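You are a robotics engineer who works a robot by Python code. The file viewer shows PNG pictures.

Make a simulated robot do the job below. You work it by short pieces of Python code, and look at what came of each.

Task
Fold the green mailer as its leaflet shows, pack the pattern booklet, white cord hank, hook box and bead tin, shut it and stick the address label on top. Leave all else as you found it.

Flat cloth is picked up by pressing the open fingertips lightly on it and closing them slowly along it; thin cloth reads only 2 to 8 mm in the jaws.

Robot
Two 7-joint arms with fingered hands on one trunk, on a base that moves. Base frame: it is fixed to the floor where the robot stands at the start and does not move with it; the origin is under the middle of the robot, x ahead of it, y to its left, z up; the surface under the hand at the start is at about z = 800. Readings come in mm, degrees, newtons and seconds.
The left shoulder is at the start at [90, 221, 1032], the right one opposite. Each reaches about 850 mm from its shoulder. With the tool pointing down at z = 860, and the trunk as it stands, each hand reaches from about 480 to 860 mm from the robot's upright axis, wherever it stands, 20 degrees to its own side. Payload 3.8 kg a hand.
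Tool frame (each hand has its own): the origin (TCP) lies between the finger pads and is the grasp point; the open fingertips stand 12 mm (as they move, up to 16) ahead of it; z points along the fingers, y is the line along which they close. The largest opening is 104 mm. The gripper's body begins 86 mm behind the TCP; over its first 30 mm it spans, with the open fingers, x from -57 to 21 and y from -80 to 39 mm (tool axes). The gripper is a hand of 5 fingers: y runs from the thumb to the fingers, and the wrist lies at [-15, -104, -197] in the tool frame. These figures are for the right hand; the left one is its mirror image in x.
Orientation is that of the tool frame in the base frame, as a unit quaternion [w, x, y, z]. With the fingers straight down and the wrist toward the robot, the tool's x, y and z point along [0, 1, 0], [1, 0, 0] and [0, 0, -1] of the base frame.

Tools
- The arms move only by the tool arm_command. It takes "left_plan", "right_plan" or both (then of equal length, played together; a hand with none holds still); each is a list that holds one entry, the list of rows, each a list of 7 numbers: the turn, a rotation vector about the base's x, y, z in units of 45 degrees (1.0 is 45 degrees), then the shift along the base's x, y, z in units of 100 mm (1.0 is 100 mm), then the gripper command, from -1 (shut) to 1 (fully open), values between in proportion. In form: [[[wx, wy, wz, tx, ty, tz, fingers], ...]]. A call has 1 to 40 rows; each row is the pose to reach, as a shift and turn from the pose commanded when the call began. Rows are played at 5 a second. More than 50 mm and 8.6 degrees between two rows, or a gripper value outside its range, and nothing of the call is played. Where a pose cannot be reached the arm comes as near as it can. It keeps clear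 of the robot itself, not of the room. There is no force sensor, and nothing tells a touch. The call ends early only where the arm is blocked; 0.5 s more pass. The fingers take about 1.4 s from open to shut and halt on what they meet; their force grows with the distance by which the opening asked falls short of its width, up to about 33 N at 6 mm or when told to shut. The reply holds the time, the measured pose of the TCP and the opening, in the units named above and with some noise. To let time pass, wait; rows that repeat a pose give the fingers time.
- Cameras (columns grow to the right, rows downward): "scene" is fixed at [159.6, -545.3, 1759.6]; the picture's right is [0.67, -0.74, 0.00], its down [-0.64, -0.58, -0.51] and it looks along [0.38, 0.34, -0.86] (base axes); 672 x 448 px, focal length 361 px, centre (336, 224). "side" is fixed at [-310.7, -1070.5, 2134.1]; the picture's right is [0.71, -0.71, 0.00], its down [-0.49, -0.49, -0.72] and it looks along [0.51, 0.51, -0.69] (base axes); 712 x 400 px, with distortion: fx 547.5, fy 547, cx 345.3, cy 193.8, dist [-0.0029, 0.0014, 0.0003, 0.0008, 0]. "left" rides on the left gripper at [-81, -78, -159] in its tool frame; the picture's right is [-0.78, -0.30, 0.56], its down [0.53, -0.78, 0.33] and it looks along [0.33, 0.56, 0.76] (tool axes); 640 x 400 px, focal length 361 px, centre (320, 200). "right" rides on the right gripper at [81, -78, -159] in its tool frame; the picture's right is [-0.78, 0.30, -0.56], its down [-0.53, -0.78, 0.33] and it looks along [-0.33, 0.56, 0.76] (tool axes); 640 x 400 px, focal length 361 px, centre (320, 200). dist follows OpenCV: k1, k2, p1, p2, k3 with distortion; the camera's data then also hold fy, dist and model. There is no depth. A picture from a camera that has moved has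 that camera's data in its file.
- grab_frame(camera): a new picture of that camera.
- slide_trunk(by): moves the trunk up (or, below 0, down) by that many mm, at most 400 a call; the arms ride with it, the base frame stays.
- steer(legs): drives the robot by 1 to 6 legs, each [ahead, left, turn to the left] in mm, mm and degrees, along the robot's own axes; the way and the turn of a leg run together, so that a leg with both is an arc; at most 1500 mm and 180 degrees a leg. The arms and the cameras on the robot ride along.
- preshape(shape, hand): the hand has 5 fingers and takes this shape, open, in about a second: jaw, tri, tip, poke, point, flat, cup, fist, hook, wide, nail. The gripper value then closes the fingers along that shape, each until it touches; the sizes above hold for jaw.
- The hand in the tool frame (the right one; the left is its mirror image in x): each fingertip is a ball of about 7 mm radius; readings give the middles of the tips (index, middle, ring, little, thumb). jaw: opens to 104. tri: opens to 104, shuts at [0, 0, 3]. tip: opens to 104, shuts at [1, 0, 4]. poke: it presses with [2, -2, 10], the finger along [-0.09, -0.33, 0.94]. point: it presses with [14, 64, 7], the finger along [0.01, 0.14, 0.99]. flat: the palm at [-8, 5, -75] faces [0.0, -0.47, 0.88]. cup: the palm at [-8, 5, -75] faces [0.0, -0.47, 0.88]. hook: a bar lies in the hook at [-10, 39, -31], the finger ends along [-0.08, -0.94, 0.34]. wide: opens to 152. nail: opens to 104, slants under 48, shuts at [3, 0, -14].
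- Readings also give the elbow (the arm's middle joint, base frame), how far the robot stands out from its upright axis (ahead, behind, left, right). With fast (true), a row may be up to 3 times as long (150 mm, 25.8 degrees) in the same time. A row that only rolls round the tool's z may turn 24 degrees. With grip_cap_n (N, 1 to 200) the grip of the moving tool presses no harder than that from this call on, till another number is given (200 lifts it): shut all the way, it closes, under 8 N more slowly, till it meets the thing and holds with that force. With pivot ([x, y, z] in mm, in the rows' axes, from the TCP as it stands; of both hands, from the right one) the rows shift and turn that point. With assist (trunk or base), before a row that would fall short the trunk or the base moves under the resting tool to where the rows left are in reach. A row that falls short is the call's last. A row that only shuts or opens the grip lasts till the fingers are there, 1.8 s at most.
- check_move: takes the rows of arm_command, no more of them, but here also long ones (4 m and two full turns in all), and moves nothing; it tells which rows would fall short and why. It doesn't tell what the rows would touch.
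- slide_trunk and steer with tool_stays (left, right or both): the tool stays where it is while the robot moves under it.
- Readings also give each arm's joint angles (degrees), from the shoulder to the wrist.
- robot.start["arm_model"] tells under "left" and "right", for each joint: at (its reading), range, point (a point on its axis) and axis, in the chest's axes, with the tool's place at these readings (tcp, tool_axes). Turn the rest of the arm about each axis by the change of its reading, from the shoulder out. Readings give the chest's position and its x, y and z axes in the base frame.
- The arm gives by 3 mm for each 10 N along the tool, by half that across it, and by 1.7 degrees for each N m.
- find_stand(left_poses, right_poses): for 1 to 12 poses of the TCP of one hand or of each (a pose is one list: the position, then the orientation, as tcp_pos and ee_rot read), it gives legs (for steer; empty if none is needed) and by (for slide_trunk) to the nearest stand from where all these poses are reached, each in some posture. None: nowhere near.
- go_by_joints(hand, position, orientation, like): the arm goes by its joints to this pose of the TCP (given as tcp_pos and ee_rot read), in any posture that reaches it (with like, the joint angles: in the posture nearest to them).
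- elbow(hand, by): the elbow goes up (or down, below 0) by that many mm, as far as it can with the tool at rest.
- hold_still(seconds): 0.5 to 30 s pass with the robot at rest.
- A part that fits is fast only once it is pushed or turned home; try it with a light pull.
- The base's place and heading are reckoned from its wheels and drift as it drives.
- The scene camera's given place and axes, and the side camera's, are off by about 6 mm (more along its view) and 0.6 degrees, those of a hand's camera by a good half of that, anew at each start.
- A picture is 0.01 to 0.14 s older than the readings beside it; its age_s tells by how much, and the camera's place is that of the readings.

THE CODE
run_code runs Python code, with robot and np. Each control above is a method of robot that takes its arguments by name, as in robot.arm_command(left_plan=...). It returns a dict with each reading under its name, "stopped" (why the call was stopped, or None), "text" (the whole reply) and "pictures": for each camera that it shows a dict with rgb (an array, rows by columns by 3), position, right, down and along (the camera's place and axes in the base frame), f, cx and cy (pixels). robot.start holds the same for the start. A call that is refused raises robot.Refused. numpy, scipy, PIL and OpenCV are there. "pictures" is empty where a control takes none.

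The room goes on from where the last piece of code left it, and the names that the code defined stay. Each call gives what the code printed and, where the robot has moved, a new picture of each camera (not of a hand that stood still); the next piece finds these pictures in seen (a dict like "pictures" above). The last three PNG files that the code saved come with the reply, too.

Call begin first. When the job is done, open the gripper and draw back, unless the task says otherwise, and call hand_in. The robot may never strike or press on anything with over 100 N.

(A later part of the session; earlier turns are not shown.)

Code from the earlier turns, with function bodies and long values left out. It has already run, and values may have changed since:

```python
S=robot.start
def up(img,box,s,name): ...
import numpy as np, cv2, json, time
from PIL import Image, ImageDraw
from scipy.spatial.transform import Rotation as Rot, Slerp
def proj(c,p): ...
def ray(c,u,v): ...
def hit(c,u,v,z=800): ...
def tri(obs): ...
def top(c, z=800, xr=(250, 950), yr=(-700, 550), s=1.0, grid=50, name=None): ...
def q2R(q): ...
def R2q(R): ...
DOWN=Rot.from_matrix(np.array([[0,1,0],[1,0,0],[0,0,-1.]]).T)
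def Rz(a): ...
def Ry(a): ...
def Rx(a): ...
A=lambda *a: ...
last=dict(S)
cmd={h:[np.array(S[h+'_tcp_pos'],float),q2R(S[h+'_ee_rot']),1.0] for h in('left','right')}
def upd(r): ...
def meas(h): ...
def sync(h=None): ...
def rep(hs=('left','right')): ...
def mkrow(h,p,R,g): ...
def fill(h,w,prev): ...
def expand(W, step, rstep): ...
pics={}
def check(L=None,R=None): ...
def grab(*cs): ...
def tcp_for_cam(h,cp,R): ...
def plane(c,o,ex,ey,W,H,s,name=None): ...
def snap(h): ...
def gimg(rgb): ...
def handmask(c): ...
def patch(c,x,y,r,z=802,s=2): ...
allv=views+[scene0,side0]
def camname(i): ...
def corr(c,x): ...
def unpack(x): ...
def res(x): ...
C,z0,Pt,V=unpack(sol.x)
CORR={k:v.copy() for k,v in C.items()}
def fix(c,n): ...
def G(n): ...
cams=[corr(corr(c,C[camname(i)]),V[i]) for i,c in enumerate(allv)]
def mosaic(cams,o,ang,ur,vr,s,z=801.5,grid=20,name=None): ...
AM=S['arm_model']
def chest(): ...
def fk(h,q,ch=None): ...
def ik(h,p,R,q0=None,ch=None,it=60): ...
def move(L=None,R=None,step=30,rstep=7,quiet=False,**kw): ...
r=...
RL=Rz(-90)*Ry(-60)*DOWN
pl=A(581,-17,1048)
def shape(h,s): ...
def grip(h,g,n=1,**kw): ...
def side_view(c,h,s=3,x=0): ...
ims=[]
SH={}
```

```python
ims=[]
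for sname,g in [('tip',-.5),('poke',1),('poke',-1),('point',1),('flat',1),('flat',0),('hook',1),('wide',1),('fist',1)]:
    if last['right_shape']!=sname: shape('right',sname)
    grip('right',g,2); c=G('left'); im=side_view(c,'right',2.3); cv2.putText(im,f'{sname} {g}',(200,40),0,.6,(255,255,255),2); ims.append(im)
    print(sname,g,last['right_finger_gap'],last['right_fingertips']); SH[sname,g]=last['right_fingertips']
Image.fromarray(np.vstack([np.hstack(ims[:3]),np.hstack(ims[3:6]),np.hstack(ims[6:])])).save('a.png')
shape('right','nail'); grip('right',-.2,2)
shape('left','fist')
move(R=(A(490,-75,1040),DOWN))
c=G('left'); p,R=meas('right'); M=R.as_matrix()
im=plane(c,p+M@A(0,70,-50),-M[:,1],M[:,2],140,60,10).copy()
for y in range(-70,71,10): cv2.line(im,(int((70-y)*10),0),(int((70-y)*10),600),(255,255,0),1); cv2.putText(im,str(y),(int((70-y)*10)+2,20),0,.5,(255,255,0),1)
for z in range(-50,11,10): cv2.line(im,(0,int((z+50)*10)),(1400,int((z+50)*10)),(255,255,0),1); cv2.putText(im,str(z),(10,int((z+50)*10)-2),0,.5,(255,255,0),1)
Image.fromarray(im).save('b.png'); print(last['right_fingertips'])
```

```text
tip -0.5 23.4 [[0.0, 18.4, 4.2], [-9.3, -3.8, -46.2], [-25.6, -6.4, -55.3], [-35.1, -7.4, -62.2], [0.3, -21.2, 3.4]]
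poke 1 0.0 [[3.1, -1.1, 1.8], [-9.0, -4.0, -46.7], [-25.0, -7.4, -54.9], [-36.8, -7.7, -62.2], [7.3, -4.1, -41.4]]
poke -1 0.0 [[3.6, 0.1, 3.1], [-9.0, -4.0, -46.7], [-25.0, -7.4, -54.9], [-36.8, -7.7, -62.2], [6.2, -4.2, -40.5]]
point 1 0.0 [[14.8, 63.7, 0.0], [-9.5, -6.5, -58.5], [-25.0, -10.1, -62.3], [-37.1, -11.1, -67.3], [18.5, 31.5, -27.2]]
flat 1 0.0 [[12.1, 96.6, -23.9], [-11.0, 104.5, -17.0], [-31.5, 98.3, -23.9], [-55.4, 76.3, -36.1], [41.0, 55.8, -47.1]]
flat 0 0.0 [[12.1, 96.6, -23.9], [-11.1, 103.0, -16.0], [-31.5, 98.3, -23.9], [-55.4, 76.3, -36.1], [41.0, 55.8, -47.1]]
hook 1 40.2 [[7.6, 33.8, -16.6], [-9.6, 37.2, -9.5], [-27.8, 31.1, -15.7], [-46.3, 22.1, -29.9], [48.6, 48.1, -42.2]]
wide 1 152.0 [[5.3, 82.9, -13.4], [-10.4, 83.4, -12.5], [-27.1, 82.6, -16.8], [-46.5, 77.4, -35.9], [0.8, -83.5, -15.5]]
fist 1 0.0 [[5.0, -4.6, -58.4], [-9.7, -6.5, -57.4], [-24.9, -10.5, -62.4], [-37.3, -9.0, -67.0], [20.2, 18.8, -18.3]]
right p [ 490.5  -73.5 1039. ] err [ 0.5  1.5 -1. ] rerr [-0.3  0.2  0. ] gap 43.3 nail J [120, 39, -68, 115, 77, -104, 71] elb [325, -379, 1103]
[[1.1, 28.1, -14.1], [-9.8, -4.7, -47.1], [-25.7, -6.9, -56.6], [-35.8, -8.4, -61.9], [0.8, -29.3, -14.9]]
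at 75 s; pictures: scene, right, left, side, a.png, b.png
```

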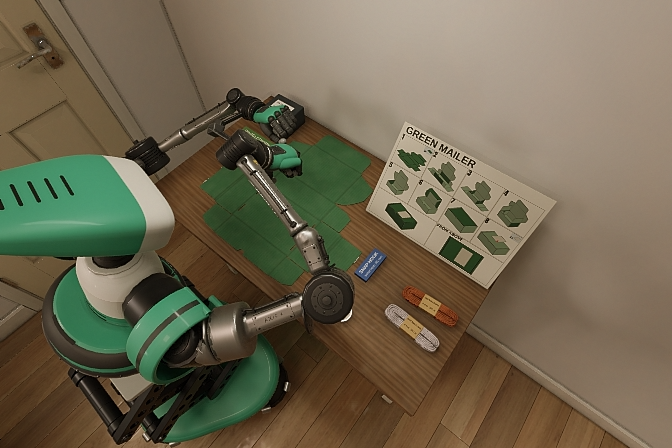

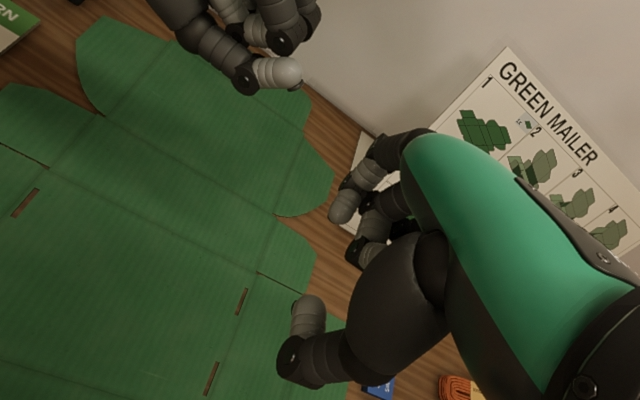

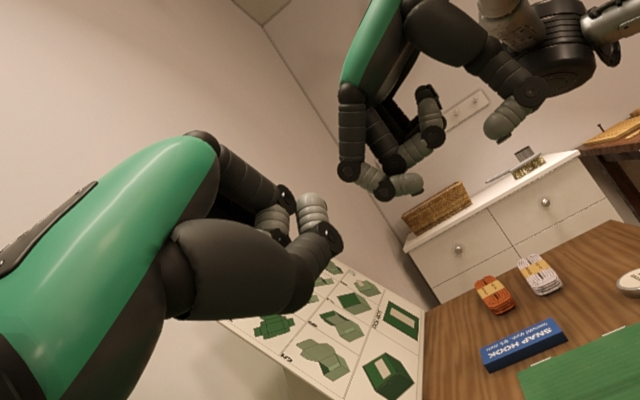

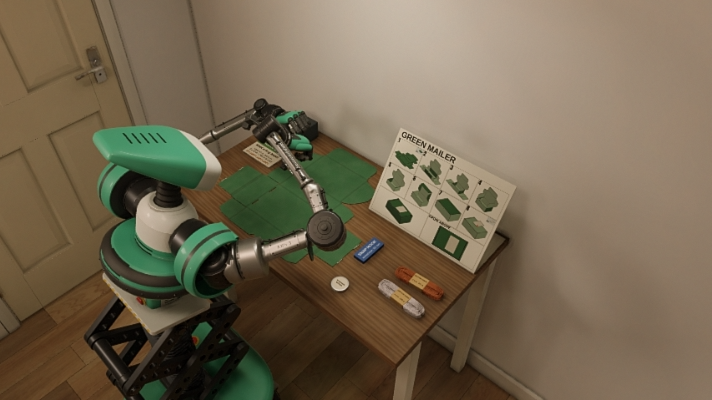

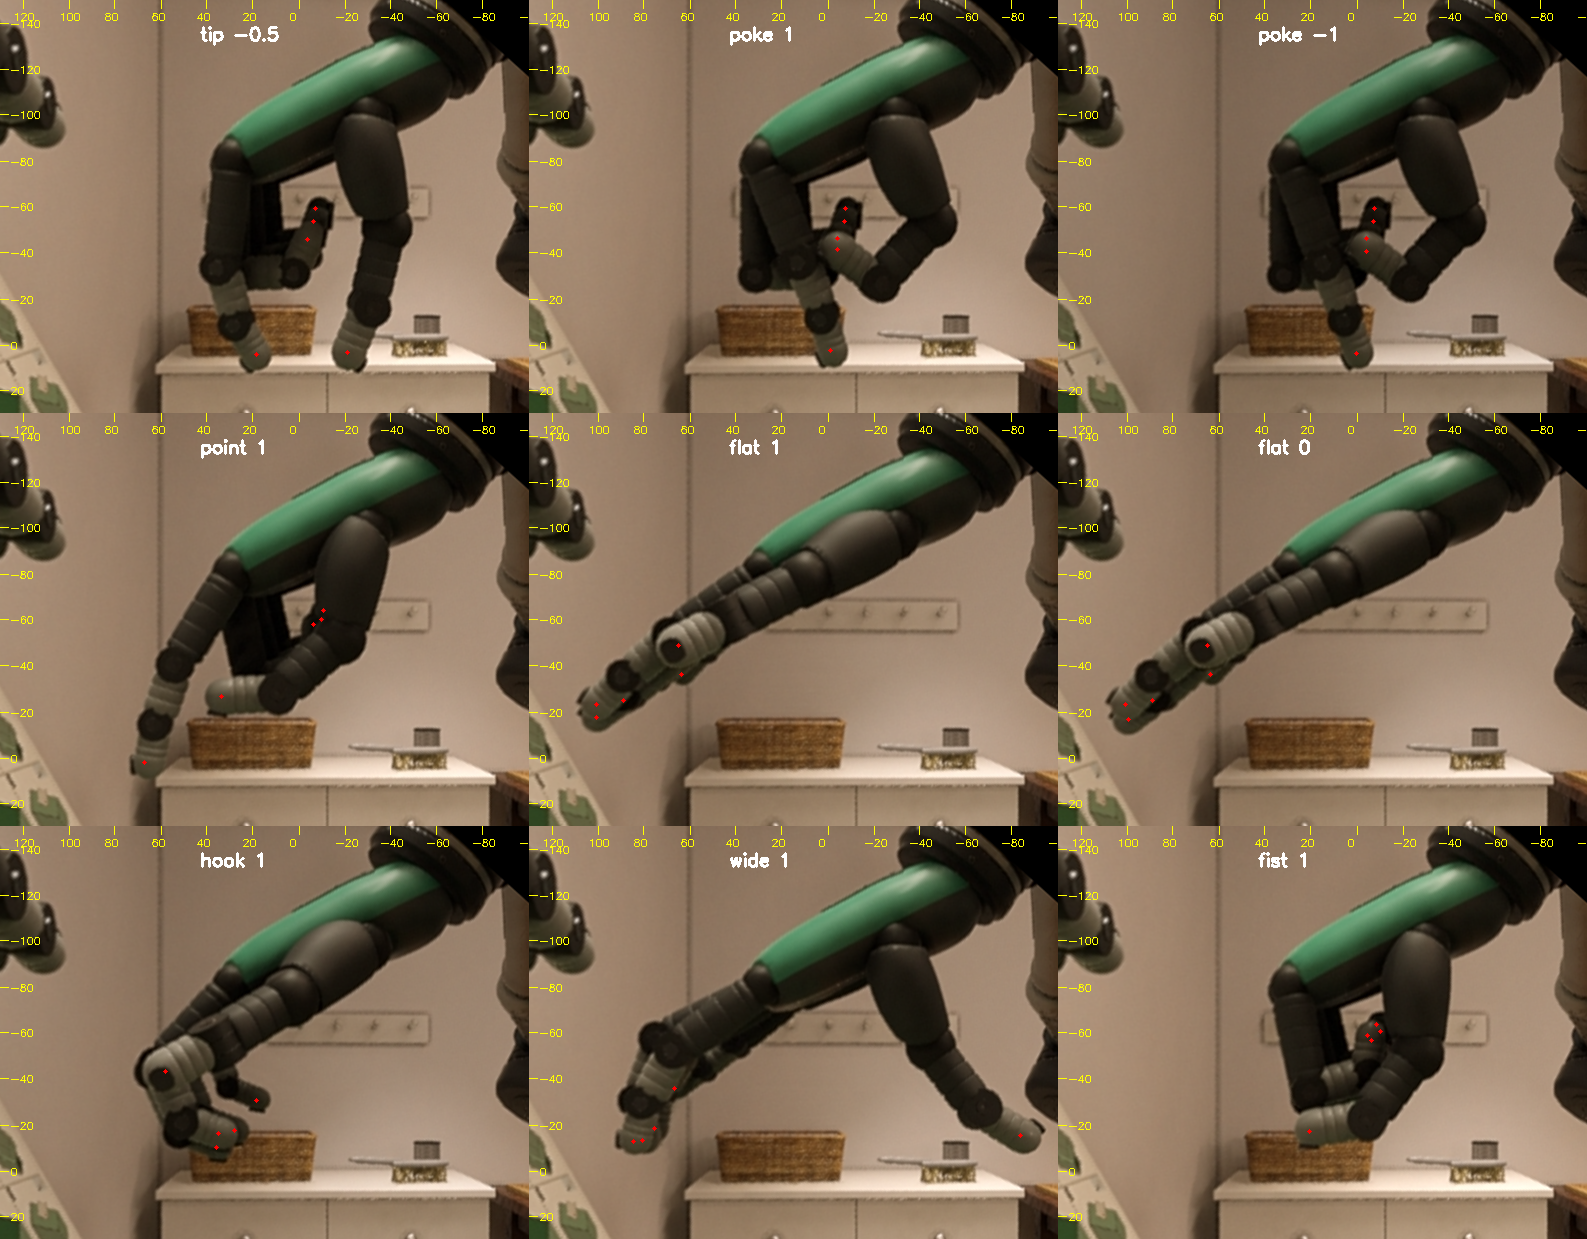

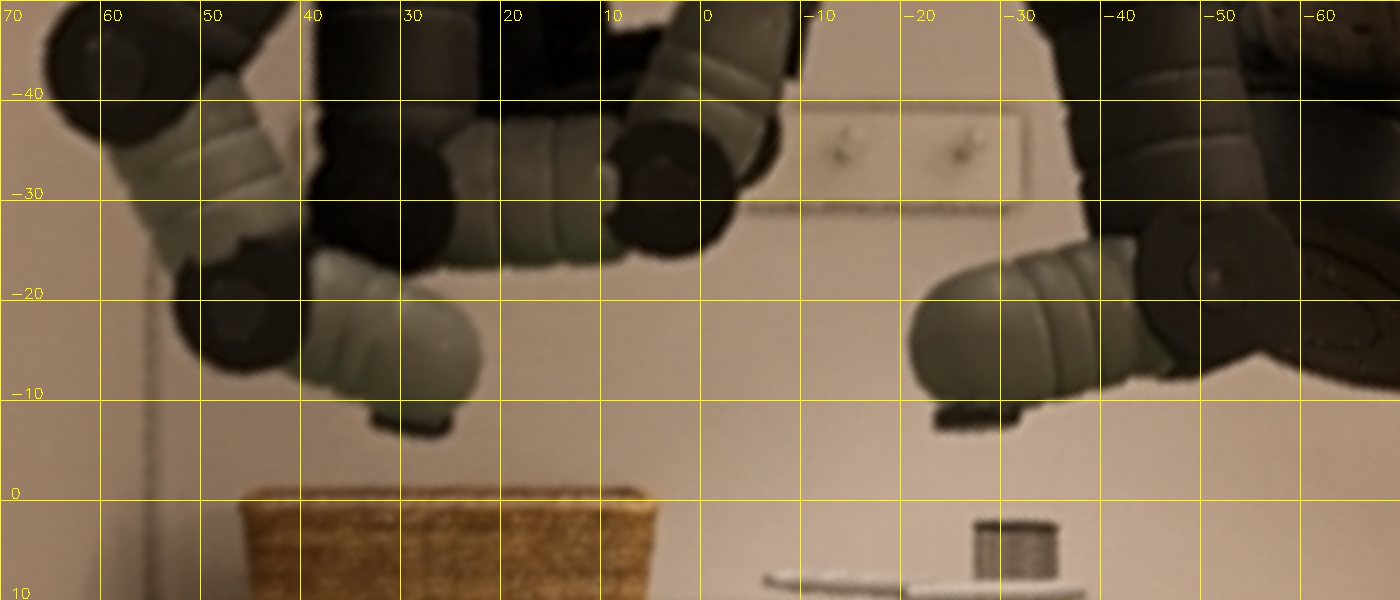

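```python
move(R=[(A(480,-200,1020),DOWN),(A(480,-250,1000),Rz(30)*DOWN)],L=[(A(560,120,1040),Rz(-70)*Ry(-40)*DOWN),(A(480,250,1000),Rz(-30)*DOWN)])
q0=[105,65,-60,110,95,-85,10]
cp,cR=chest()
tests={'front yaw0':(A(345,-60,810),DOWN),'front yaw30':(A(345,-60,810),Rz(30)*DOWN),'front yaw60':(A(345,-60,810),Rz(60)*DOWN),'front y90':(A(360,-200,810),Rz(90)*DOWN),
'mid yaw0 hi':(A(450,-15,900),DOWN),'mid y90':(A(476,-60,810),Rz(90)*DOWN),'mid y90 hi':(A(476,-60,960),Rz(90)*DOWN),'side y90':(A(476,-280,810),Rz(90)*DOWN),'back y90':(A(600,-180,810),Rz(90)*DOWN),'back y120':(A(600,-180,810),Rz(120)*DOWN),'mid y120':(A(476,-60,860),Rz(120)*DOWN),'mid y150':(A(550,-60,860),Rz(150)*DOWN),
'far0':(A(800,-15,810),DOWN),'lidtop':(A(560,-15,1100),Ry(-30)*DOWN),'y-30':(A(480,-250,810),Rz(-30)*DOWN),'y-60':(A(480,-250,810),Rz(-60)*DOWN)}
for dx,dz in[(0,0),(0,100),(-80,0),(-80,100),(-150,0),(-150,100)]:
    print('---',dx,dz)
    for k,(p,R) in tests.items():
        q,e,er,pts=ik('right',p,R,q0,(cp+[dx,0,dz],cR),it=80)
        print(f'{k:12s}',('ok ' if e<1 and er<.5 else f'NO {e:.0f}/{er:.0f}'),np.round(q).astype(int).tolist(),pts[3].round().tolist())
```

```text
left p [480.  252.8 998.2] err [ 0.   2.8 -1.8] rerr [-0.  -0.2  0.4] gap 0.0 fist J [99, 79, -53, 121, 96, -80, 14] elb [167, 504, 1045]
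right p [ 479.5 -250.2 1001. ] err [-0.5 -0.2  1. ] rerr [ 0.3  0.1 -0.3] gap 43.3 nail J [104, 79, -58, 120, 96, -80, 14] elb [169, -502, 1051]
--- 0 0
front yaw0   NO 53/8 [121, 40, -109, 144, 53, -90, 115] [325.0, -385.0, 1093.0]
front yaw30  NO 77/11 [89, 60, -84, 144, 45, -78, 66] [251.0, -460.0, 992.0]
front yaw60  NO 32/4 [80, 66, -72, 144, 65, -61, 23] [221.0, -476.0, 981.0]
front y90    ok  [75, 89, -65, 134, 115, -62, -54] [121.0, -512.0, 1032.0]
mid yaw0 hi  ok  [117, 34, -88, 128, 65, -93, 93] [341.0, -359.0, 1089.0]
mid y90      ok  [83, 48, -68, 109, 98, -68, -36] [289.0, -421.0, 963.0]
mid y90 hi   ok  [99, 45, -61, 105, 109, -81, -28] [314.0, -407.0, 1023.0]
side y90     ok  [77, 75, -62, 102, 117, -77, -69] [181.0, -497.0, 1001.0]
back y90     ok  [87, 44, -65, 74, 107, -80, -65] [309.0, -403.0, 975.0]
back y120    ok  [96, 32, -76, 54, 115, -97, -96] [348.0, -351.0, 1001.0]
mid y120     ok  [91, 39, -68, 96, 113, -87, -63] [327.0, -383.0, 987.0]
mid y150     ok  [107, 18, -88, 57, 125, -105, -106] [375.0, -282.0, 1043.0]
far0         NO 22/0 [103, -3, -93, 27, 69, -55, 38] [377.0, -175.0, 1020.0]
lidtop       ok  [128, 31, -79, 114, 50, -92, 79] [332.0, -348.0, 1140.0]
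y-30         ok  [90, 71, -80, 135, 46, -92, 92] [205.0, -488.0, 1010.0]
y-60         ok  [111, 59, -101, 127, 58, -106, 125] [262.0, -456.0, 1047.0]
--- 0 100
front yaw0   NO 3/0 [88, 41, -108, 144, 22, -95, 107] [311.0, -393.0, 1056.0]
front yaw30  NO 20/3 [62, 58, -83, 144, 20, -72, 61] [220.0, -452.0, 1014.0]
front yaw60  ok  [67, 64, -82, 142, 45, -51, 22] [210.0, -471.0, 1043.0]
front y90    ok  [66, 84, -74, 128, 105, -51, -60] [137.0, -509.0, 1107.0]
mid yaw0 hi  ok  [99, 34, -91, 129, 45, -93, 94] [344.0, -359.0, 1104.0]
mid y90      ok  [74, 47, -73, 104, 92, -59, -43] [279.0, -415.0, 1028.0]
mid y90 hi   ok  [88, 48, -65, 109, 101, -73, -33] [297.0, -419.0, 1081.0]
side y90     ok  [69, 72, -67, 97, 114, -67, -77] [187.0, -490.0, 1076.0]
back y90     ok  [79, 41, -67, 68, 105, -73, -73] [305.0, -391.0, 1038.0]
back y120    ok  [87, 28, -74, 46, 109, -92, -104] [347.0, -332.0, 1056.0]
mid y120     ok  [82, 39, -72, 94, 106, -80, -70] [315.0, -382.0, 1045.0]
mid y150     ok  [95, 17, -85, 54, 115, -100, -111] [371.0, -276.0, 1086.0]
far0         NO 111/17 [90, -18, -99, 6, 90, -40, 12] [345.0, -104.0, 1059.0]
lidtop       ok  [114, 33, -83, 123, 35, -93, 85] [345.0, -356.0, 1178.0]
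y-30         ok  [75, 68, -82, 129, 30, -84, 97] [205.0, -481.0, 1071.0]
y-60         ok  [85, 57, -91, 121, 41, -102, 125] [259.0, -450.0, 1072.0]
--- -80 0
front yaw0   ok  [98, 44, -90, 139, 46, -93, 93] [235.0, -404.0, 1006.0]
front yaw30  ok  [87, 55, -78, 139, 50, -73, 55] [188.0, -445.0, 980.0]
front yaw60  ok  [82, 59, -72, 132, 72, -60, 12] [171.0, -457.0, 976.0]
front y90    ok  [76, 74, -63, 116, 112, -69, -55] [106.0, -494.0, 997.0]
mid yaw0 hi  ok  [111, 32, -85, 113, 61, -89, 80] [270.0, -349.0, 1064.0]
mid y90      ok  [86, 38, -68, 88, 100, -72, -46] [244.0, -378.0, 964.0]
mid y90 hi   ok  [102, 35, -64, 84, 108, -85, -39] [263.0, -366.0, 1032.0]
side y90     ok  [83, 59, -63, 81, 113, -83, -72] [171.0, -459.0, 984.0]
back y90     ok  [96, 22, -67, 33, 106, -87, -82] [286.0, -306.0, 1002.0]
back y120    NO 78/13 [104, 8, -90, 21, 124, -104, -118] [301.0, -234.0, 1028.0]
mid y120     ok  [97, 28, -72, 71, 114, -92, -75] [277.0, -332.0, 1004.0]
mid y150     NO 39/5 [109, -12, -105, 2, 134, -115, -132] [287.0, -131.0, 1044.0]
far0         NO 190/27 [97, -19, -96, 2, 103, -50, -7] [270.0, -96.0, 993.0]
lidtop       ok  [120, 26, -76, 99, 42, -85, 69] [272.0, -325.0, 1111.0]
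y-30         ok  [92, 61, -80, 117, 46, -88, 85] [170.0, -463.0, 1003.0]
y-60         ok  [107, 51, -96, 108, 56, -102, 116] [216.0, -428.0, 1037.0]
--- -80 100
front yaw0   ok  [77, 44, -90, 133, 24, -89, 90] [210.0, -402.0, 1026.0]
front yaw30  ok  [72, 54, -83, 133, 32, -65, 56] [171.0, -441.0, 1031.0]
front yaw60  ok  [71, 58, -79, 127, 58, -50, 11] [160.0, -452.0, 1040.0]
front y90    ok  [68, 71, -69, 112, 106, -59, -62] [110.0, -488.0, 1072.0]
mid yaw0 hi  ok  [96, 32, -86, 114, 45, -86, 82] [267.0, -350.0, 1092.0]
mid y90      ok  [78, 36, -71, 83, 96, -64, -54] [235.0, -370.0, 1026.0]
mid y90 hi   ok  [91, 37, -66, 88, 102, -77, -43] [250.0, -377.0, 1084.0]
side y90     ok  [74, 56, -65, 76, 111, -75, -81] [171.0, -449.0, 1051.0]
back y90     ok  [90, 12, -60, 13, 98, -83, -96] [292.0, -256.0, 1073.0]
back y120    NO 178/30 [97, -11, -88, 2, 118, -106, -136] [286.0, -137.0, 1094.0]
mid y120     ok  [87, 27, -72, 69, 108, -86, -82] [269.0, -328.0, 1057.0]
mid y150     NO 79/15 [100, -8, -100, 18, 126, -109, -137] [291.0, -152.0, 1104.0]
far0         NO 225/29 [91, -10, -105, 22, 106, -39, 7] [279.0, -144.0, 1057.0]
lidtop       ok  [108, 29, -78, 107, 30, -84, 75] [276.0, -338.0, 1151.0]
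y-30         ok  [79, 59, -81, 112, 34, -80, 90] [167.0, -455.0, 1060.0]
y-60         ok  [86, 48, -88, 104, 41, -98, 117] [212.0, -420.0, 1066.0]
--- -150 0
front yaw0   ok  [95, 43, -85, 126, 46, -88, 83] [169.0, -396.0, 997.0]
front yaw30  ok  [88, 51, -77, 125, 54, -69, 46] [137.0, -428.0, 979.0]
front yaw60  ok  [84, 52, -71, 117, 77, -60, 3] [129.0, -433.0, 971.0]
front y90    ok  [80, 62, -63, 100, 110, -75, -58] [89.0, -465.0, 979.0]
mid yaw0 hi  ok  [108, 27, -82, 97, 58, -85, 70] [211.0, -327.0, 1050.0]
mid y90      ok  [90, 26, -67, 64, 101, -77, -58] [205.0, -324.0, 974.0]
mid y90 hi   ok  [106, 23, -66, 59, 108, -88, -52] [217.0, -311.0, 1050.0]
side y90     ok  [91, 44, -66, 55, 110, -89, -81] [163.0, -403.0, 990.0]
back y90     NO 162/26 [107, -6, -74, 2, 111, -95, -107] [225.0, -161.0, 1052.0]
back y120    NO 130/10 [105, 33, -91, 56, 130, -84, -99] [199.0, -355.0, 1034.0]
mid y120     ok  [103, 11, -76, 35, 114, -98, -92] [230.0, -247.0, 1031.0]
mid y150     NO 143/19 [116, 8, -104, 47, 140, -100, -129] [228.0, -232.0, 1079.0]
far0         NO 339/53 [96, -23, -85, 2, 113, -56, -33] [191.0, -79.0, 995.0]
lidtop       ok  [117, 20, -74, 82, 39, -77, 60] [215.0, -294.0, 1099.0]
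y-30         ok  [93, 52, -79, 100, 46, -84, 78] [138.0, -432.0, 998.0]
y-60         ok  [103, 42, -91, 90, 53, -99, 107] [175.0, -393.0, 1025.0]
--- -150 100
front yaw0   ok  [79, 41, -86, 120, 29, -82, 82] [152.0, -391.0, 1031.0]
front yaw30  ok  [75, 49, -81, 120, 40, -60, 47] [123.0, -423.0, 1033.0]
front yaw60  ok  [75, 50, -77, 112, 68, -50, 0] [119.0, -428.0, 1035.0]
front y90    ok  [72, 59, -67, 95, 106, -66, -66] [87.0, -458.0, 1050.0]
mid yaw0 hi  ok  [95, 27, -83, 98, 45, -80, 72] [206.0, -328.0, 1087.0]
mid y90      ok  [82, 23, -69, 58, 99, -70, -66] [197.0, -311.0, 1034.0]
mid y90 hi   ok  [95, 26, -67, 64, 103, -80, -55] [209.0, -324.0, 1097.0]
side y90     ok  [82, 40, -66, 47, 108, -82, -90] [165.0, -386.0, 1051.0]
back y90     NO 399/77 [113, -22, -64, 2, 106, -92, -143] [195.0, -86.0, 1182.0]
back y120    NO 165/27 [97, -3, -88, 2, 124, -105, -141] [225.0, -178.0, 1095.0]
mid y120     ok  [94, 8, -74, 31, 109, -93, -99] [226.0, -235.0, 1085.0]
mid y150     NO 175/34 [101, -3, -106, 32, 133, -105, -150] [226.0, -176.0, 1104.0]
far0         NO 306/40 [88, -5, -98, 28, 119, -31, -12] [210.0, -164.0, 1045.0]
lidtop       ok  [105, 23, -76, 90, 28, -75, 68] [217.0, -311.0, 1142.0]
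y-30         ok  [81, 49, -79, 95, 36, -76, 82] [134.0, -422.0, 1054.0]
y-60         ok  [87, 39, -85, 85, 41, -93, 108] [171.0, -382.0, 1060.0]
at 78 s; pictures: scene, right, left, side
```

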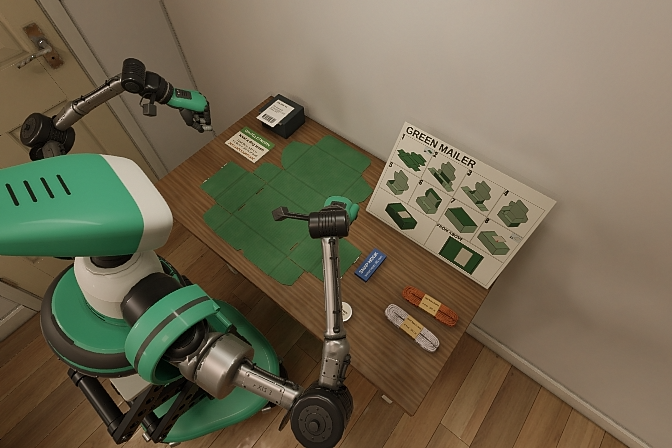

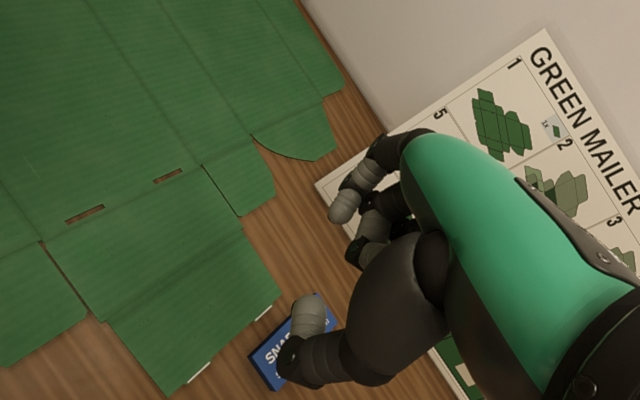

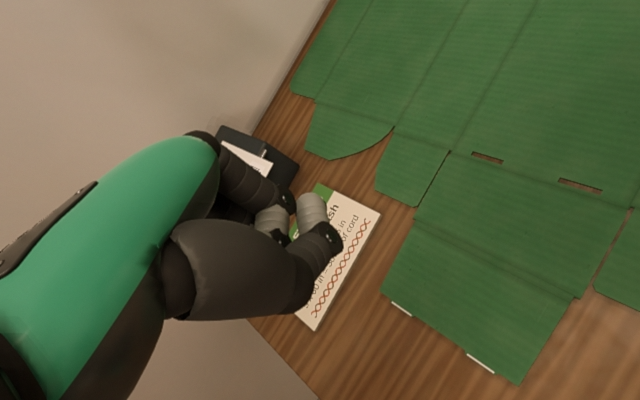

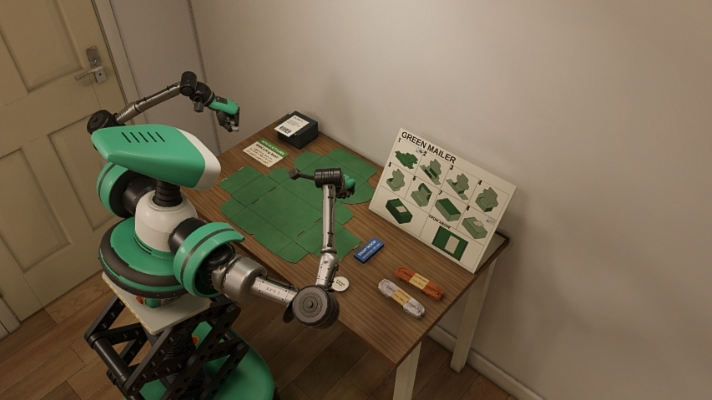

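```python
BOX=dict(o=A(476.05,-14.95,800),a=2.7)
def B(u,v,z): return BOX['o']+Rz(BOX['a']).apply([u,v,z])
def toB(p): return Rz(-BOX['a']).apply(np.asarray(p,float)-BOX['o'])
def O(yaw=0,pitch=0,roll=0):
    # yaw about z (box frame); pitch>0 lifts the fingers forward (tool z toward tool y); roll about the horizontal forward axis
    return Rz(BOX['a']+yaw)*Rx(roll)*Ry(-pitch)*DOWN
def at(pt,target,R): return np.asarray(target,float)-R.apply(pt)
def tips(h):
    p,R=meas(h); return p+R.apply(np.array(last[h+'_fingertips']))
def tipsB(h): return np.array([toB(t) for t in tips(h)])
def wait(s=.5): return upd(robot.hold_still(seconds=s))
def mv(h,w,**kw): return move(**{('L' if h=='left' else 'R'):w},**kw)
def st(h,idx=(0,4)):
    p,R=meas(h); tb=tipsB(h)
    print(h[0],'cmd',toB(cmd[h][0]).round(1),'err',Rz(-BOX['a']).apply(p-cmd[h][0]).round(1),'rot',(R*cmd[h][1].inv()).as_rotvec(degrees=True).round(1),'gap',last[h+'_finger_gap'],*[f"| {'imrlt'[i]} {last[h+'_fingertips'][i]} B{tb[i].round(1)}" for i in idx])
shape('right','poke'); shape('left','nail'); grip('left',-.2,2)
POKE={'right':A(3,-1,2.5),'left':A(-3,-1,2.5)}
Rr=O(90)
mv('right',[(at(POKE['right'],B(-30,-20,80),Rr),Rr),(at(POKE['right'],B(-30,-20,20),Rr),Rr)])
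st('right'); wait(.5); st('right'); wait(1); st('right')
for z in [14,12,11,10,9,8,7,6]:
    mv('right',(at(POKE['right'],B(-30,-20,z),Rr),Rr),quiet=True); print(z,end=' '); st('right',(0,))
```

```text
right p [448.9 -35.3 823.4] err [-1.1 -0.1  0.9] rerr [-0.1 -0.  -0.1] gap 0.0 poke J [87, 47, -71, 113, 98, -67, -32] elb [298, -417, 973]
r cmd [-27.  -19.   22.5] err [-1.1 -0.   0.9] rot [-0.1 -0.  -0.1] gap 0.0 | i [2.6, -0.3, 3.3] B[-30.7 -19.4  20.1] | t [5.9, -3.2, -41.0] B[-34.  -22.2  64.4]
r cmd [-27.  -19.   22.5] err [-1.2 -0.   1.4] rot [-0.1 -0.1 -0.1] gap 0.0 | i [2.6, -0.3, 3.3] B[-30.8 -19.3  20.6] | t [5.9, -3.2, -41.0] B[-34.2 -22.2  64.9]
r cmd [-27.  -19.   22.5] err [1.2 0.1 0.7] rot [-0.1 -0.1 -0.1] gap 0.0 | i [2.6, -0.3, 3.3] B[-28.4 -19.2  19.9] | t [5.9, -3.2, -41.0] B[-31.8 -22.   64.2]
14 r cmd [-27.  -19.   16.5] err [0.6 1.  0.6] rot [-0.1 -0.  -0.1] gap 0.0 | i [2.6, -0.3, 3.3] B[-29.  -18.3  13.8]
12 r cmd [-27.  -19.   14.5] err [-1.   0.1  1.5] rot [-0.1 -0.1 -0.1] gap 0.0 | i [2.6, -0.3, 3.3] B[-30.6 -19.2  12.7]
11 r cmd [-27.  -19.   13.5] err [ 0.8  0.2 -0.4] rot [-0.1 -0.1 -0.1] gap 0.0 | i [2.6, -0.3, 3.3] B[-28.8 -19.1   9.8]
10 r cmd [-27.  -19.   12.5] err [0.9 0.5 0.3] rot [ 0.  -0.1 -0.1] gap 0.0 | i [1.4, 0.2, 3.1] B[-27.4 -18.3   9.7]
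9 r cmd [-27.  -19.   11.5] err [0.1 0.8 1.7] rot [ 0.  -0.1 -0.1] gap 0.0 | i [1.9, -1.4, 3.0] B[-28.8 -19.6  10.2]
8 r cmd [-27.  -19.   10.5] err [0.1 0.8 2.7] rot [ 0.  -0.2 -0.1] gap 0.0 | i [1.9, -1.4, 3.0] B[-28.8 -19.6  10.2]
7 r cmd [-27.  -19.    9.5] err [0.1 0.6 4. ] rot [ 0.1 -0.2 -0.2] gap 0.0 | i [1.5, -0.1, 3.4] B[-28.4 -18.5  10.1]
6 r cmd [-27.  -19.    8.5] err [0.1 0.9 4.9] rot [ 0.1 -0.2 -0.2] gap 0.0 | i [1.5, -0.1, 3.4] B[-28.4 -18.2  10. ]
at 92 s; pictures: scene, right, left, side
```

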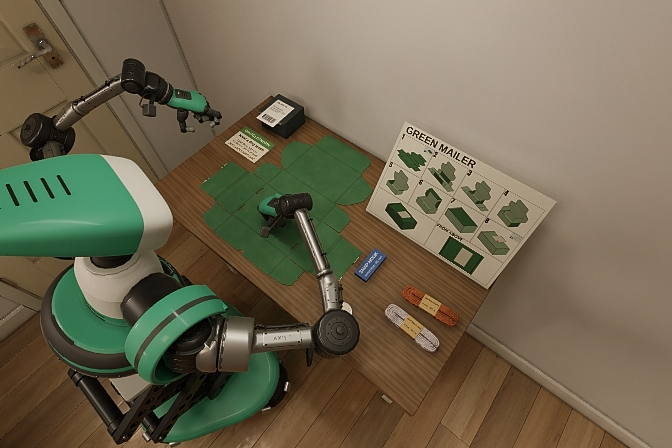

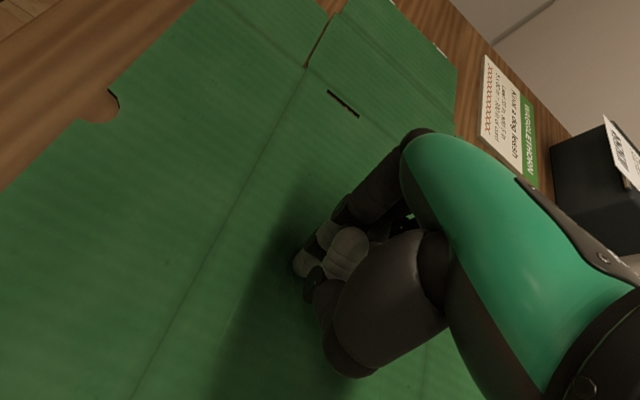

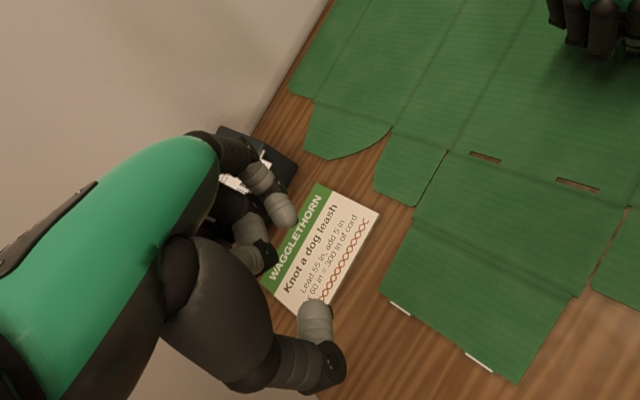

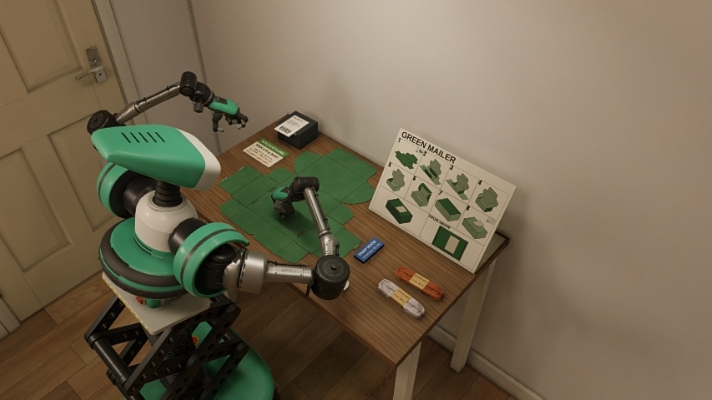

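```python
mv('right',(at(POKE['right'],B(-30,-20,7.5),Rr),Rr),quiet=True)
st('left')
TH={'left':A(-1,-28.5,-15),'right':A(1,-28.5,-15)}
Rl=O(-90,3)
mv('left',[(at(TH['left'],B(-110,202,80),Rl),Rl),(at(TH['left'],B(-110,202,16),Rl),Rl)])
for z in [12,10,9,8,7,6]:
    mv('left',(at(TH['left'],B(-110,202,z),Rl),Rl),quiet=True); print(z,end=' '); st('left')
```

```text
l cmd [ 16.4 264.5 200. ] err [-1.9  2.2 -2.5] rot [ 0.2 -0.   0.3] gap 42.4 | i [-0.4, 28.0, -14.5] B[ 37.9 251.3 212. ] | t [-0.8, -29.3, -15.3] B[-10.6 281.7 212.8]
left p [357.4 154.8 802.3] err [-1.6  2.3 -0.2] rerr [-0.1  0.1 -0.1] gap 42.4 nail J [73, 84, -65, 137, 109, -55, -45] elb [143, 511, 1017]
12 l cmd [-109.   172.8   -1.5] err [-0.5  2.5 -0.8] rot [0.  0.1 0.1] gap 42.4 | i [-0.4, 28.0, -14.5] B[-109.9  148.1   13.6] | t [-0.8, -29.3, -15.3] B[-110.3  205.4   11.5]
10 l cmd [-109.   172.8   -3.5] err [-1.2  1.1 -1.3] rot [0.  0.1 0.1] gap 42.2 | i [-0.4, 28.0, -14.5] B[-110.5  146.6   11.1] | t [-0.8, -29.3, -15.3] B[-111.   203.9    9. ]
9 l cmd [-109.   172.8   -4.5] err [-1.1  1.3 -0.8] rot [-0.1 -0.  -0.1] gap 42.6 | i [-0.4, 28.0, -14.5] B[-110.5  146.9   10.7] | t [-0.8, -29.3, -15.3] B[-110.9  204.1    8.4]
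8 l cmd [-109.   172.8   -5.5] err [-2.3  1.5 -0.9] rot [-0.1  0.1  0.1] gap 42.6 | i [-0.4, 28.0, -14.5] B[-111.6  147.1    9.6] | t [-0.8, -29.3, -15.3] B[-112.1  204.4    7.3]
7 l cmd [-109.   172.8   -6.5] err [-2.3  1.1  0.2] rot [-0.2 -0.   0.1] gap 42.4 | i [-0.5, 25.9, -13.6] B[-111.8  148.8    8.7] | t [-0.8, -29.3, -15.3] B[-112.1  204.     7.3]
6 l cmd [-109.   172.8   -7.5] err [-1.9  0.7  1.3] rot [-0.4 -0.   0.2] gap 41.9 | i [-0.5, 25.9, -13.6] B[-111.3  148.4    8.9] | t [-0.8, -29.3, -15.3] B[-111.8  203.6    7.3]
at 100 s; pictures: scene, left, side
```

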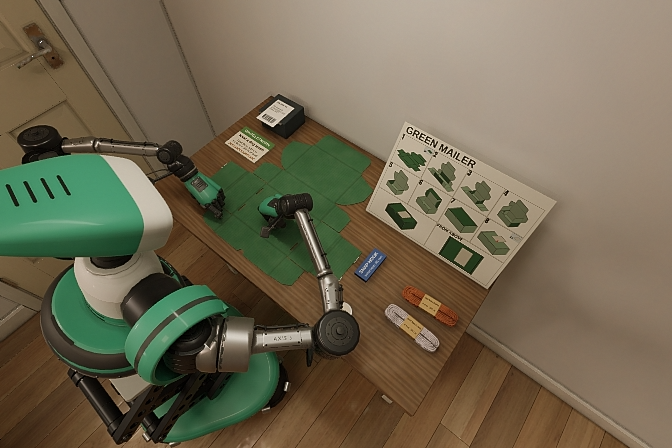

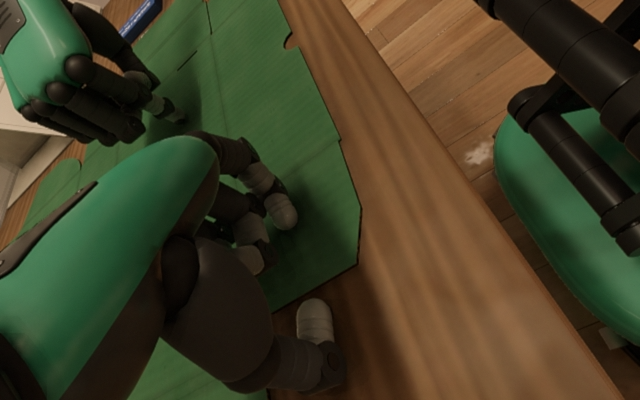

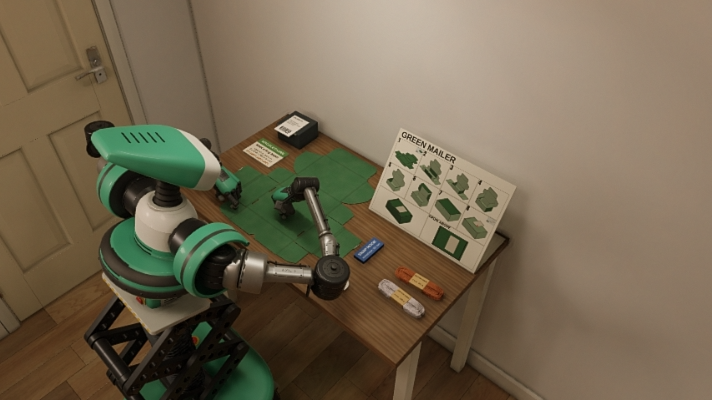

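```python
Rl=O(-90,5.5)
mv('left',(at(TH['left'],B(-110,202,7),Rl),Rl),quiet=True); st('left')
ims=[]
for v in [197,194,192,190,188,186]:
    mv('left',(at(TH['left'],B(-110,v,7),Rl),Rl),quiet=True,step=2); print(v,end=' '); st('left')
    ims.append(cv2.resize(G('left')['rgb'][200:400,220:420],(500,500),interpolation=cv2.INTER_CUBIC))
def sheet(ims,n,name='a.png',gain=1.6):
    ims=[np.clip(i.astype(float)*gain,0,255).astype(np.uint8) for i in ims]
    while len(ims)%n: ims.append(ims[0]*0)
    Image.fromarray(np.vstack([np.hstack(ims[i:i+n]) for i in range(0,len(ims),n)])).save(name)
sheet(ims,3,gain=2)
```

```text
l cmd [-109.   172.2   -5.2] err [-1.8  0.9  1.1] rot [-0.1  0.1  0. ] gap 41.8 | i [-0.4, 29.0, -13.4] B[-111.2  145.5   12.1] | t [-2.3, -28.9, -14.4] B[-113.1  203.2    7.4]
197 l cmd [-109.   167.2   -5.2] err [-1.2  2.   0.3] rot [0.3 0.1 0.2] gap 42.8 | i [-0.8, 29.5, -14.8] B[-110.9  141.2   12.5] | t [-1.4, -30.5, -15.5] B[-111.7  201.     7.8]
194 l cmd [-109.   164.2   -5.2] err [-2.2  1.2 -1.2] rot [0.2 0.  0.2] gap 42.3 | i [-0.7, 27.9, -14.0] B[-111.8  138.9   10.1] | t [-1.3, -29.1, -14.5] B[-112.6  195.7    5.4]
192 l cmd [-109.   162.2   -5.2] err [-1.8  1.9  0.2] rot [0.2 0.  0.3] gap 42.2 | i [-0.7, 27.9, -14.0] B[-111.4  137.6   11.5] | t [-1.3, -29.1, -14.5] B[-112.3  194.4    6.8]
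190 l cmd [-109.   160.2   -5.2] err [-1.5  3.4 -0. ] rot [ 0.3 -0.1  0.3] gap 42.3 | i [-0.7, 27.9, -14.0] B[-111.1  137.1   11.3] | t [-1.3, -29.1, -14.5] B[-111.9  193.9    6.6]
188 l cmd [-109.   158.2   -5.2] err [-2.4  4.5  0.9] rot [0.3 0.  0.3] gap 42.6 | i [-0.7, 27.9, -14.0] B[-112.   136.1   12.2] | t [-1.1, -30.2, -15.9] B[-112.7  194.2    8.8]
186 l cmd [-109.   156.2   -5.2] err [-2.5  3.3  0.9] rot [0.3 0.  0.3] gap 42.6 | i [-0.7, 27.9, -14.0] B[-112.   132.9   12.2] | t [-1.1, -30.2, -15.9] B[-112.7  191.     8.8]
at 104 s; pictures: scene, left, side, a.png
```

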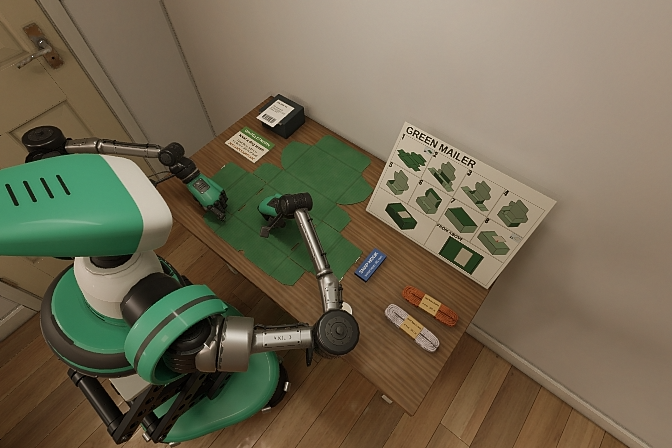

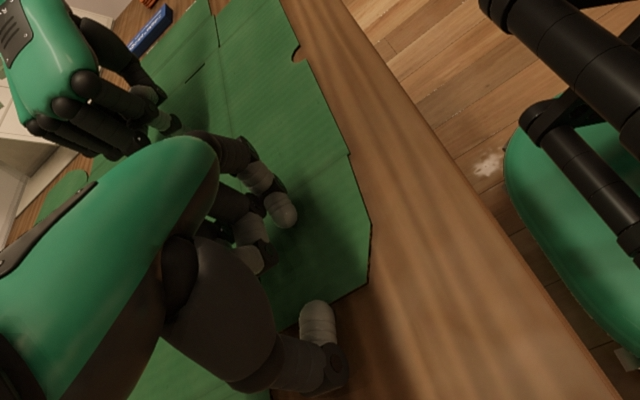

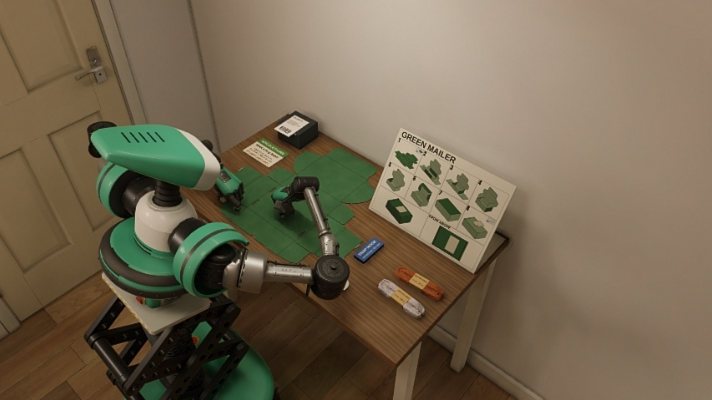

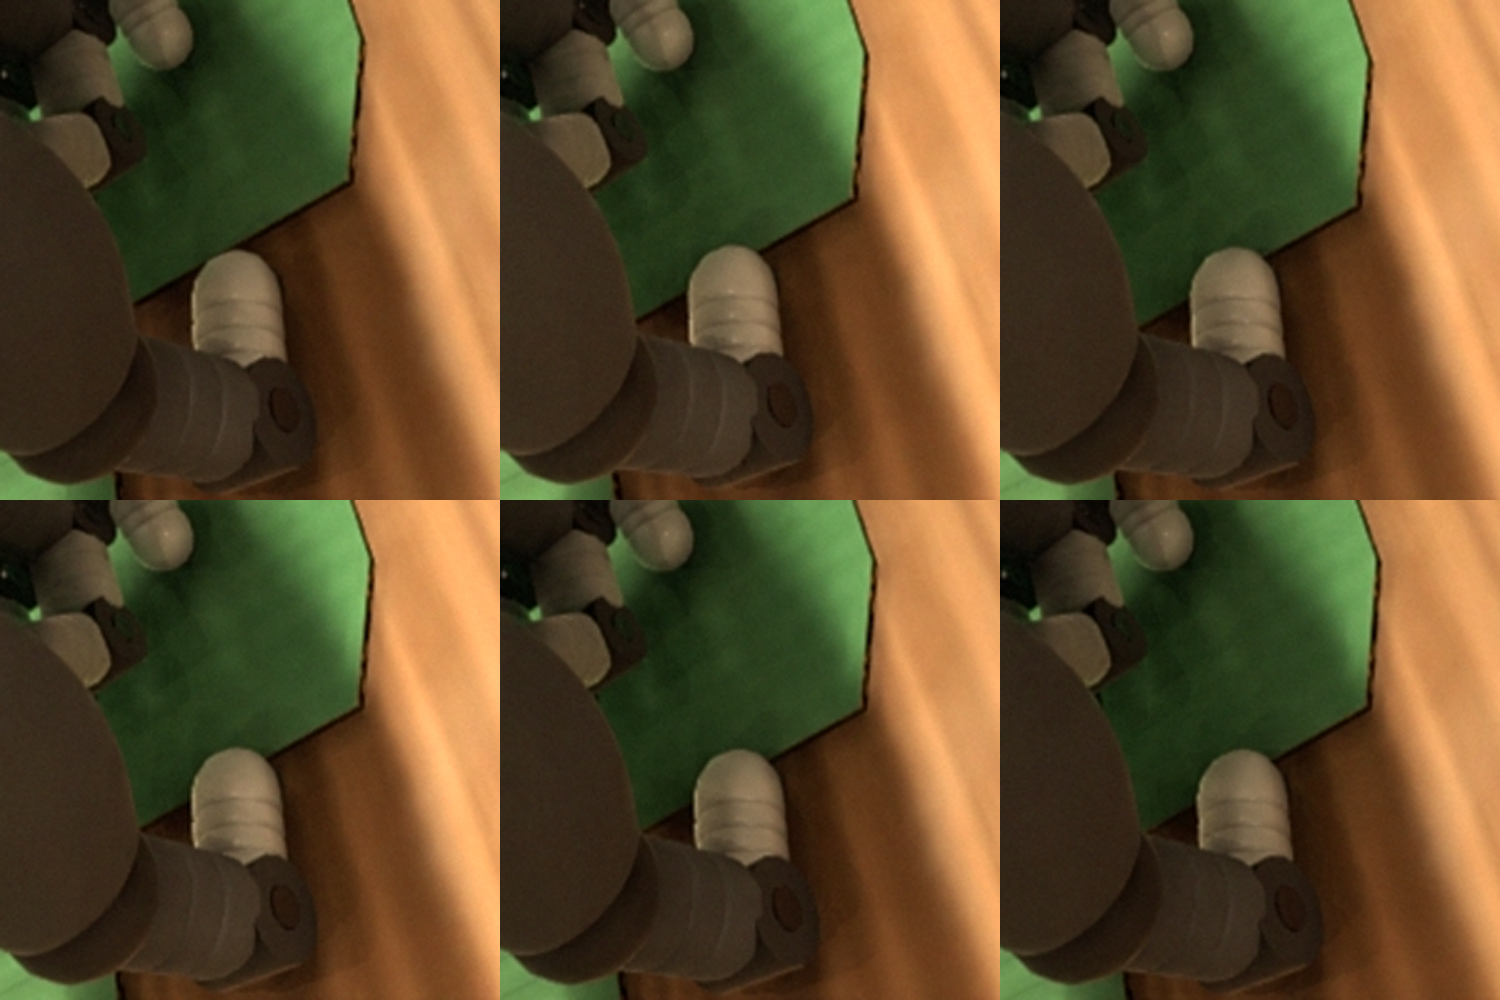

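```python
ims=[]
for v,z in [(187,9),(187,12),(186.5,16),(185.5,22)]:
    mv('left',(at(TH['left'],B(-110,v,z),Rl),Rl),quiet=True,step=2); print(v,end=' '); st('left')
    ims.append(cv2.resize(G('left')['rgb'][200:400,220:420],(500,500),interpolation=cv2.INTER_CUBIC))
sheet(ims,2,gain=2); st('right')
```

```text
187 l cmd [-109.   157.2   -3.2] err [-2.4  2.  -1.2] rot [0.1 0.  0.2] gap 42.7 | i [-0.7, 27.9, -14.0] B[-112.   132.7   12.2] | t [-2.8, -29.0, -14.8] B[-114.3  189.4    7.6]
187 l cmd [-109.   157.2   -0.2] err [-2.2  2.  -2.4] rot [-0.   0.   0.2] gap 42.0 | i [-0.7, 27.9, -14.0] B[-111.8  132.7   14. ] | t [-2.1, -28.0, -14.5] B[-113.4  188.4    9.1]
186.5 l cmd [-109.   156.7    3.8] err [-0.2  2.3 -0.2] rot [-0.1 -0.1  0.1] gap 42.1 | i [-0.7, 27.9, -14.0] B[-109.9  132.6   20.3] | t [-1.0, -27.6, -14.8] B[-110.2  187.9   15.6]
185.5 l cmd [-109.   155.7    9.8] err [-1.4  1.1 -2. ] rot [-0.1 -0.1  0.1] gap 42.2 | i [-0.7, 27.9, -14.0] B[-111.1  130.4   24.5] | t [-1.3, -29.9, -14.9] B[-111.7  188.    19.7]
r cmd [-27. -19.  10.] err [-0.3 -0.1  1.8] rot [-0.1 -0.1 -0.1] gap 0.0 | i [2.6, -5.0, 0.0] B[-29.9 -24.1  11.8] | t [5.9, -3.2, -41.0] B[-33.3 -22.2  52.8]
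at 109 s; pictures: scene, left, side, a.png
```

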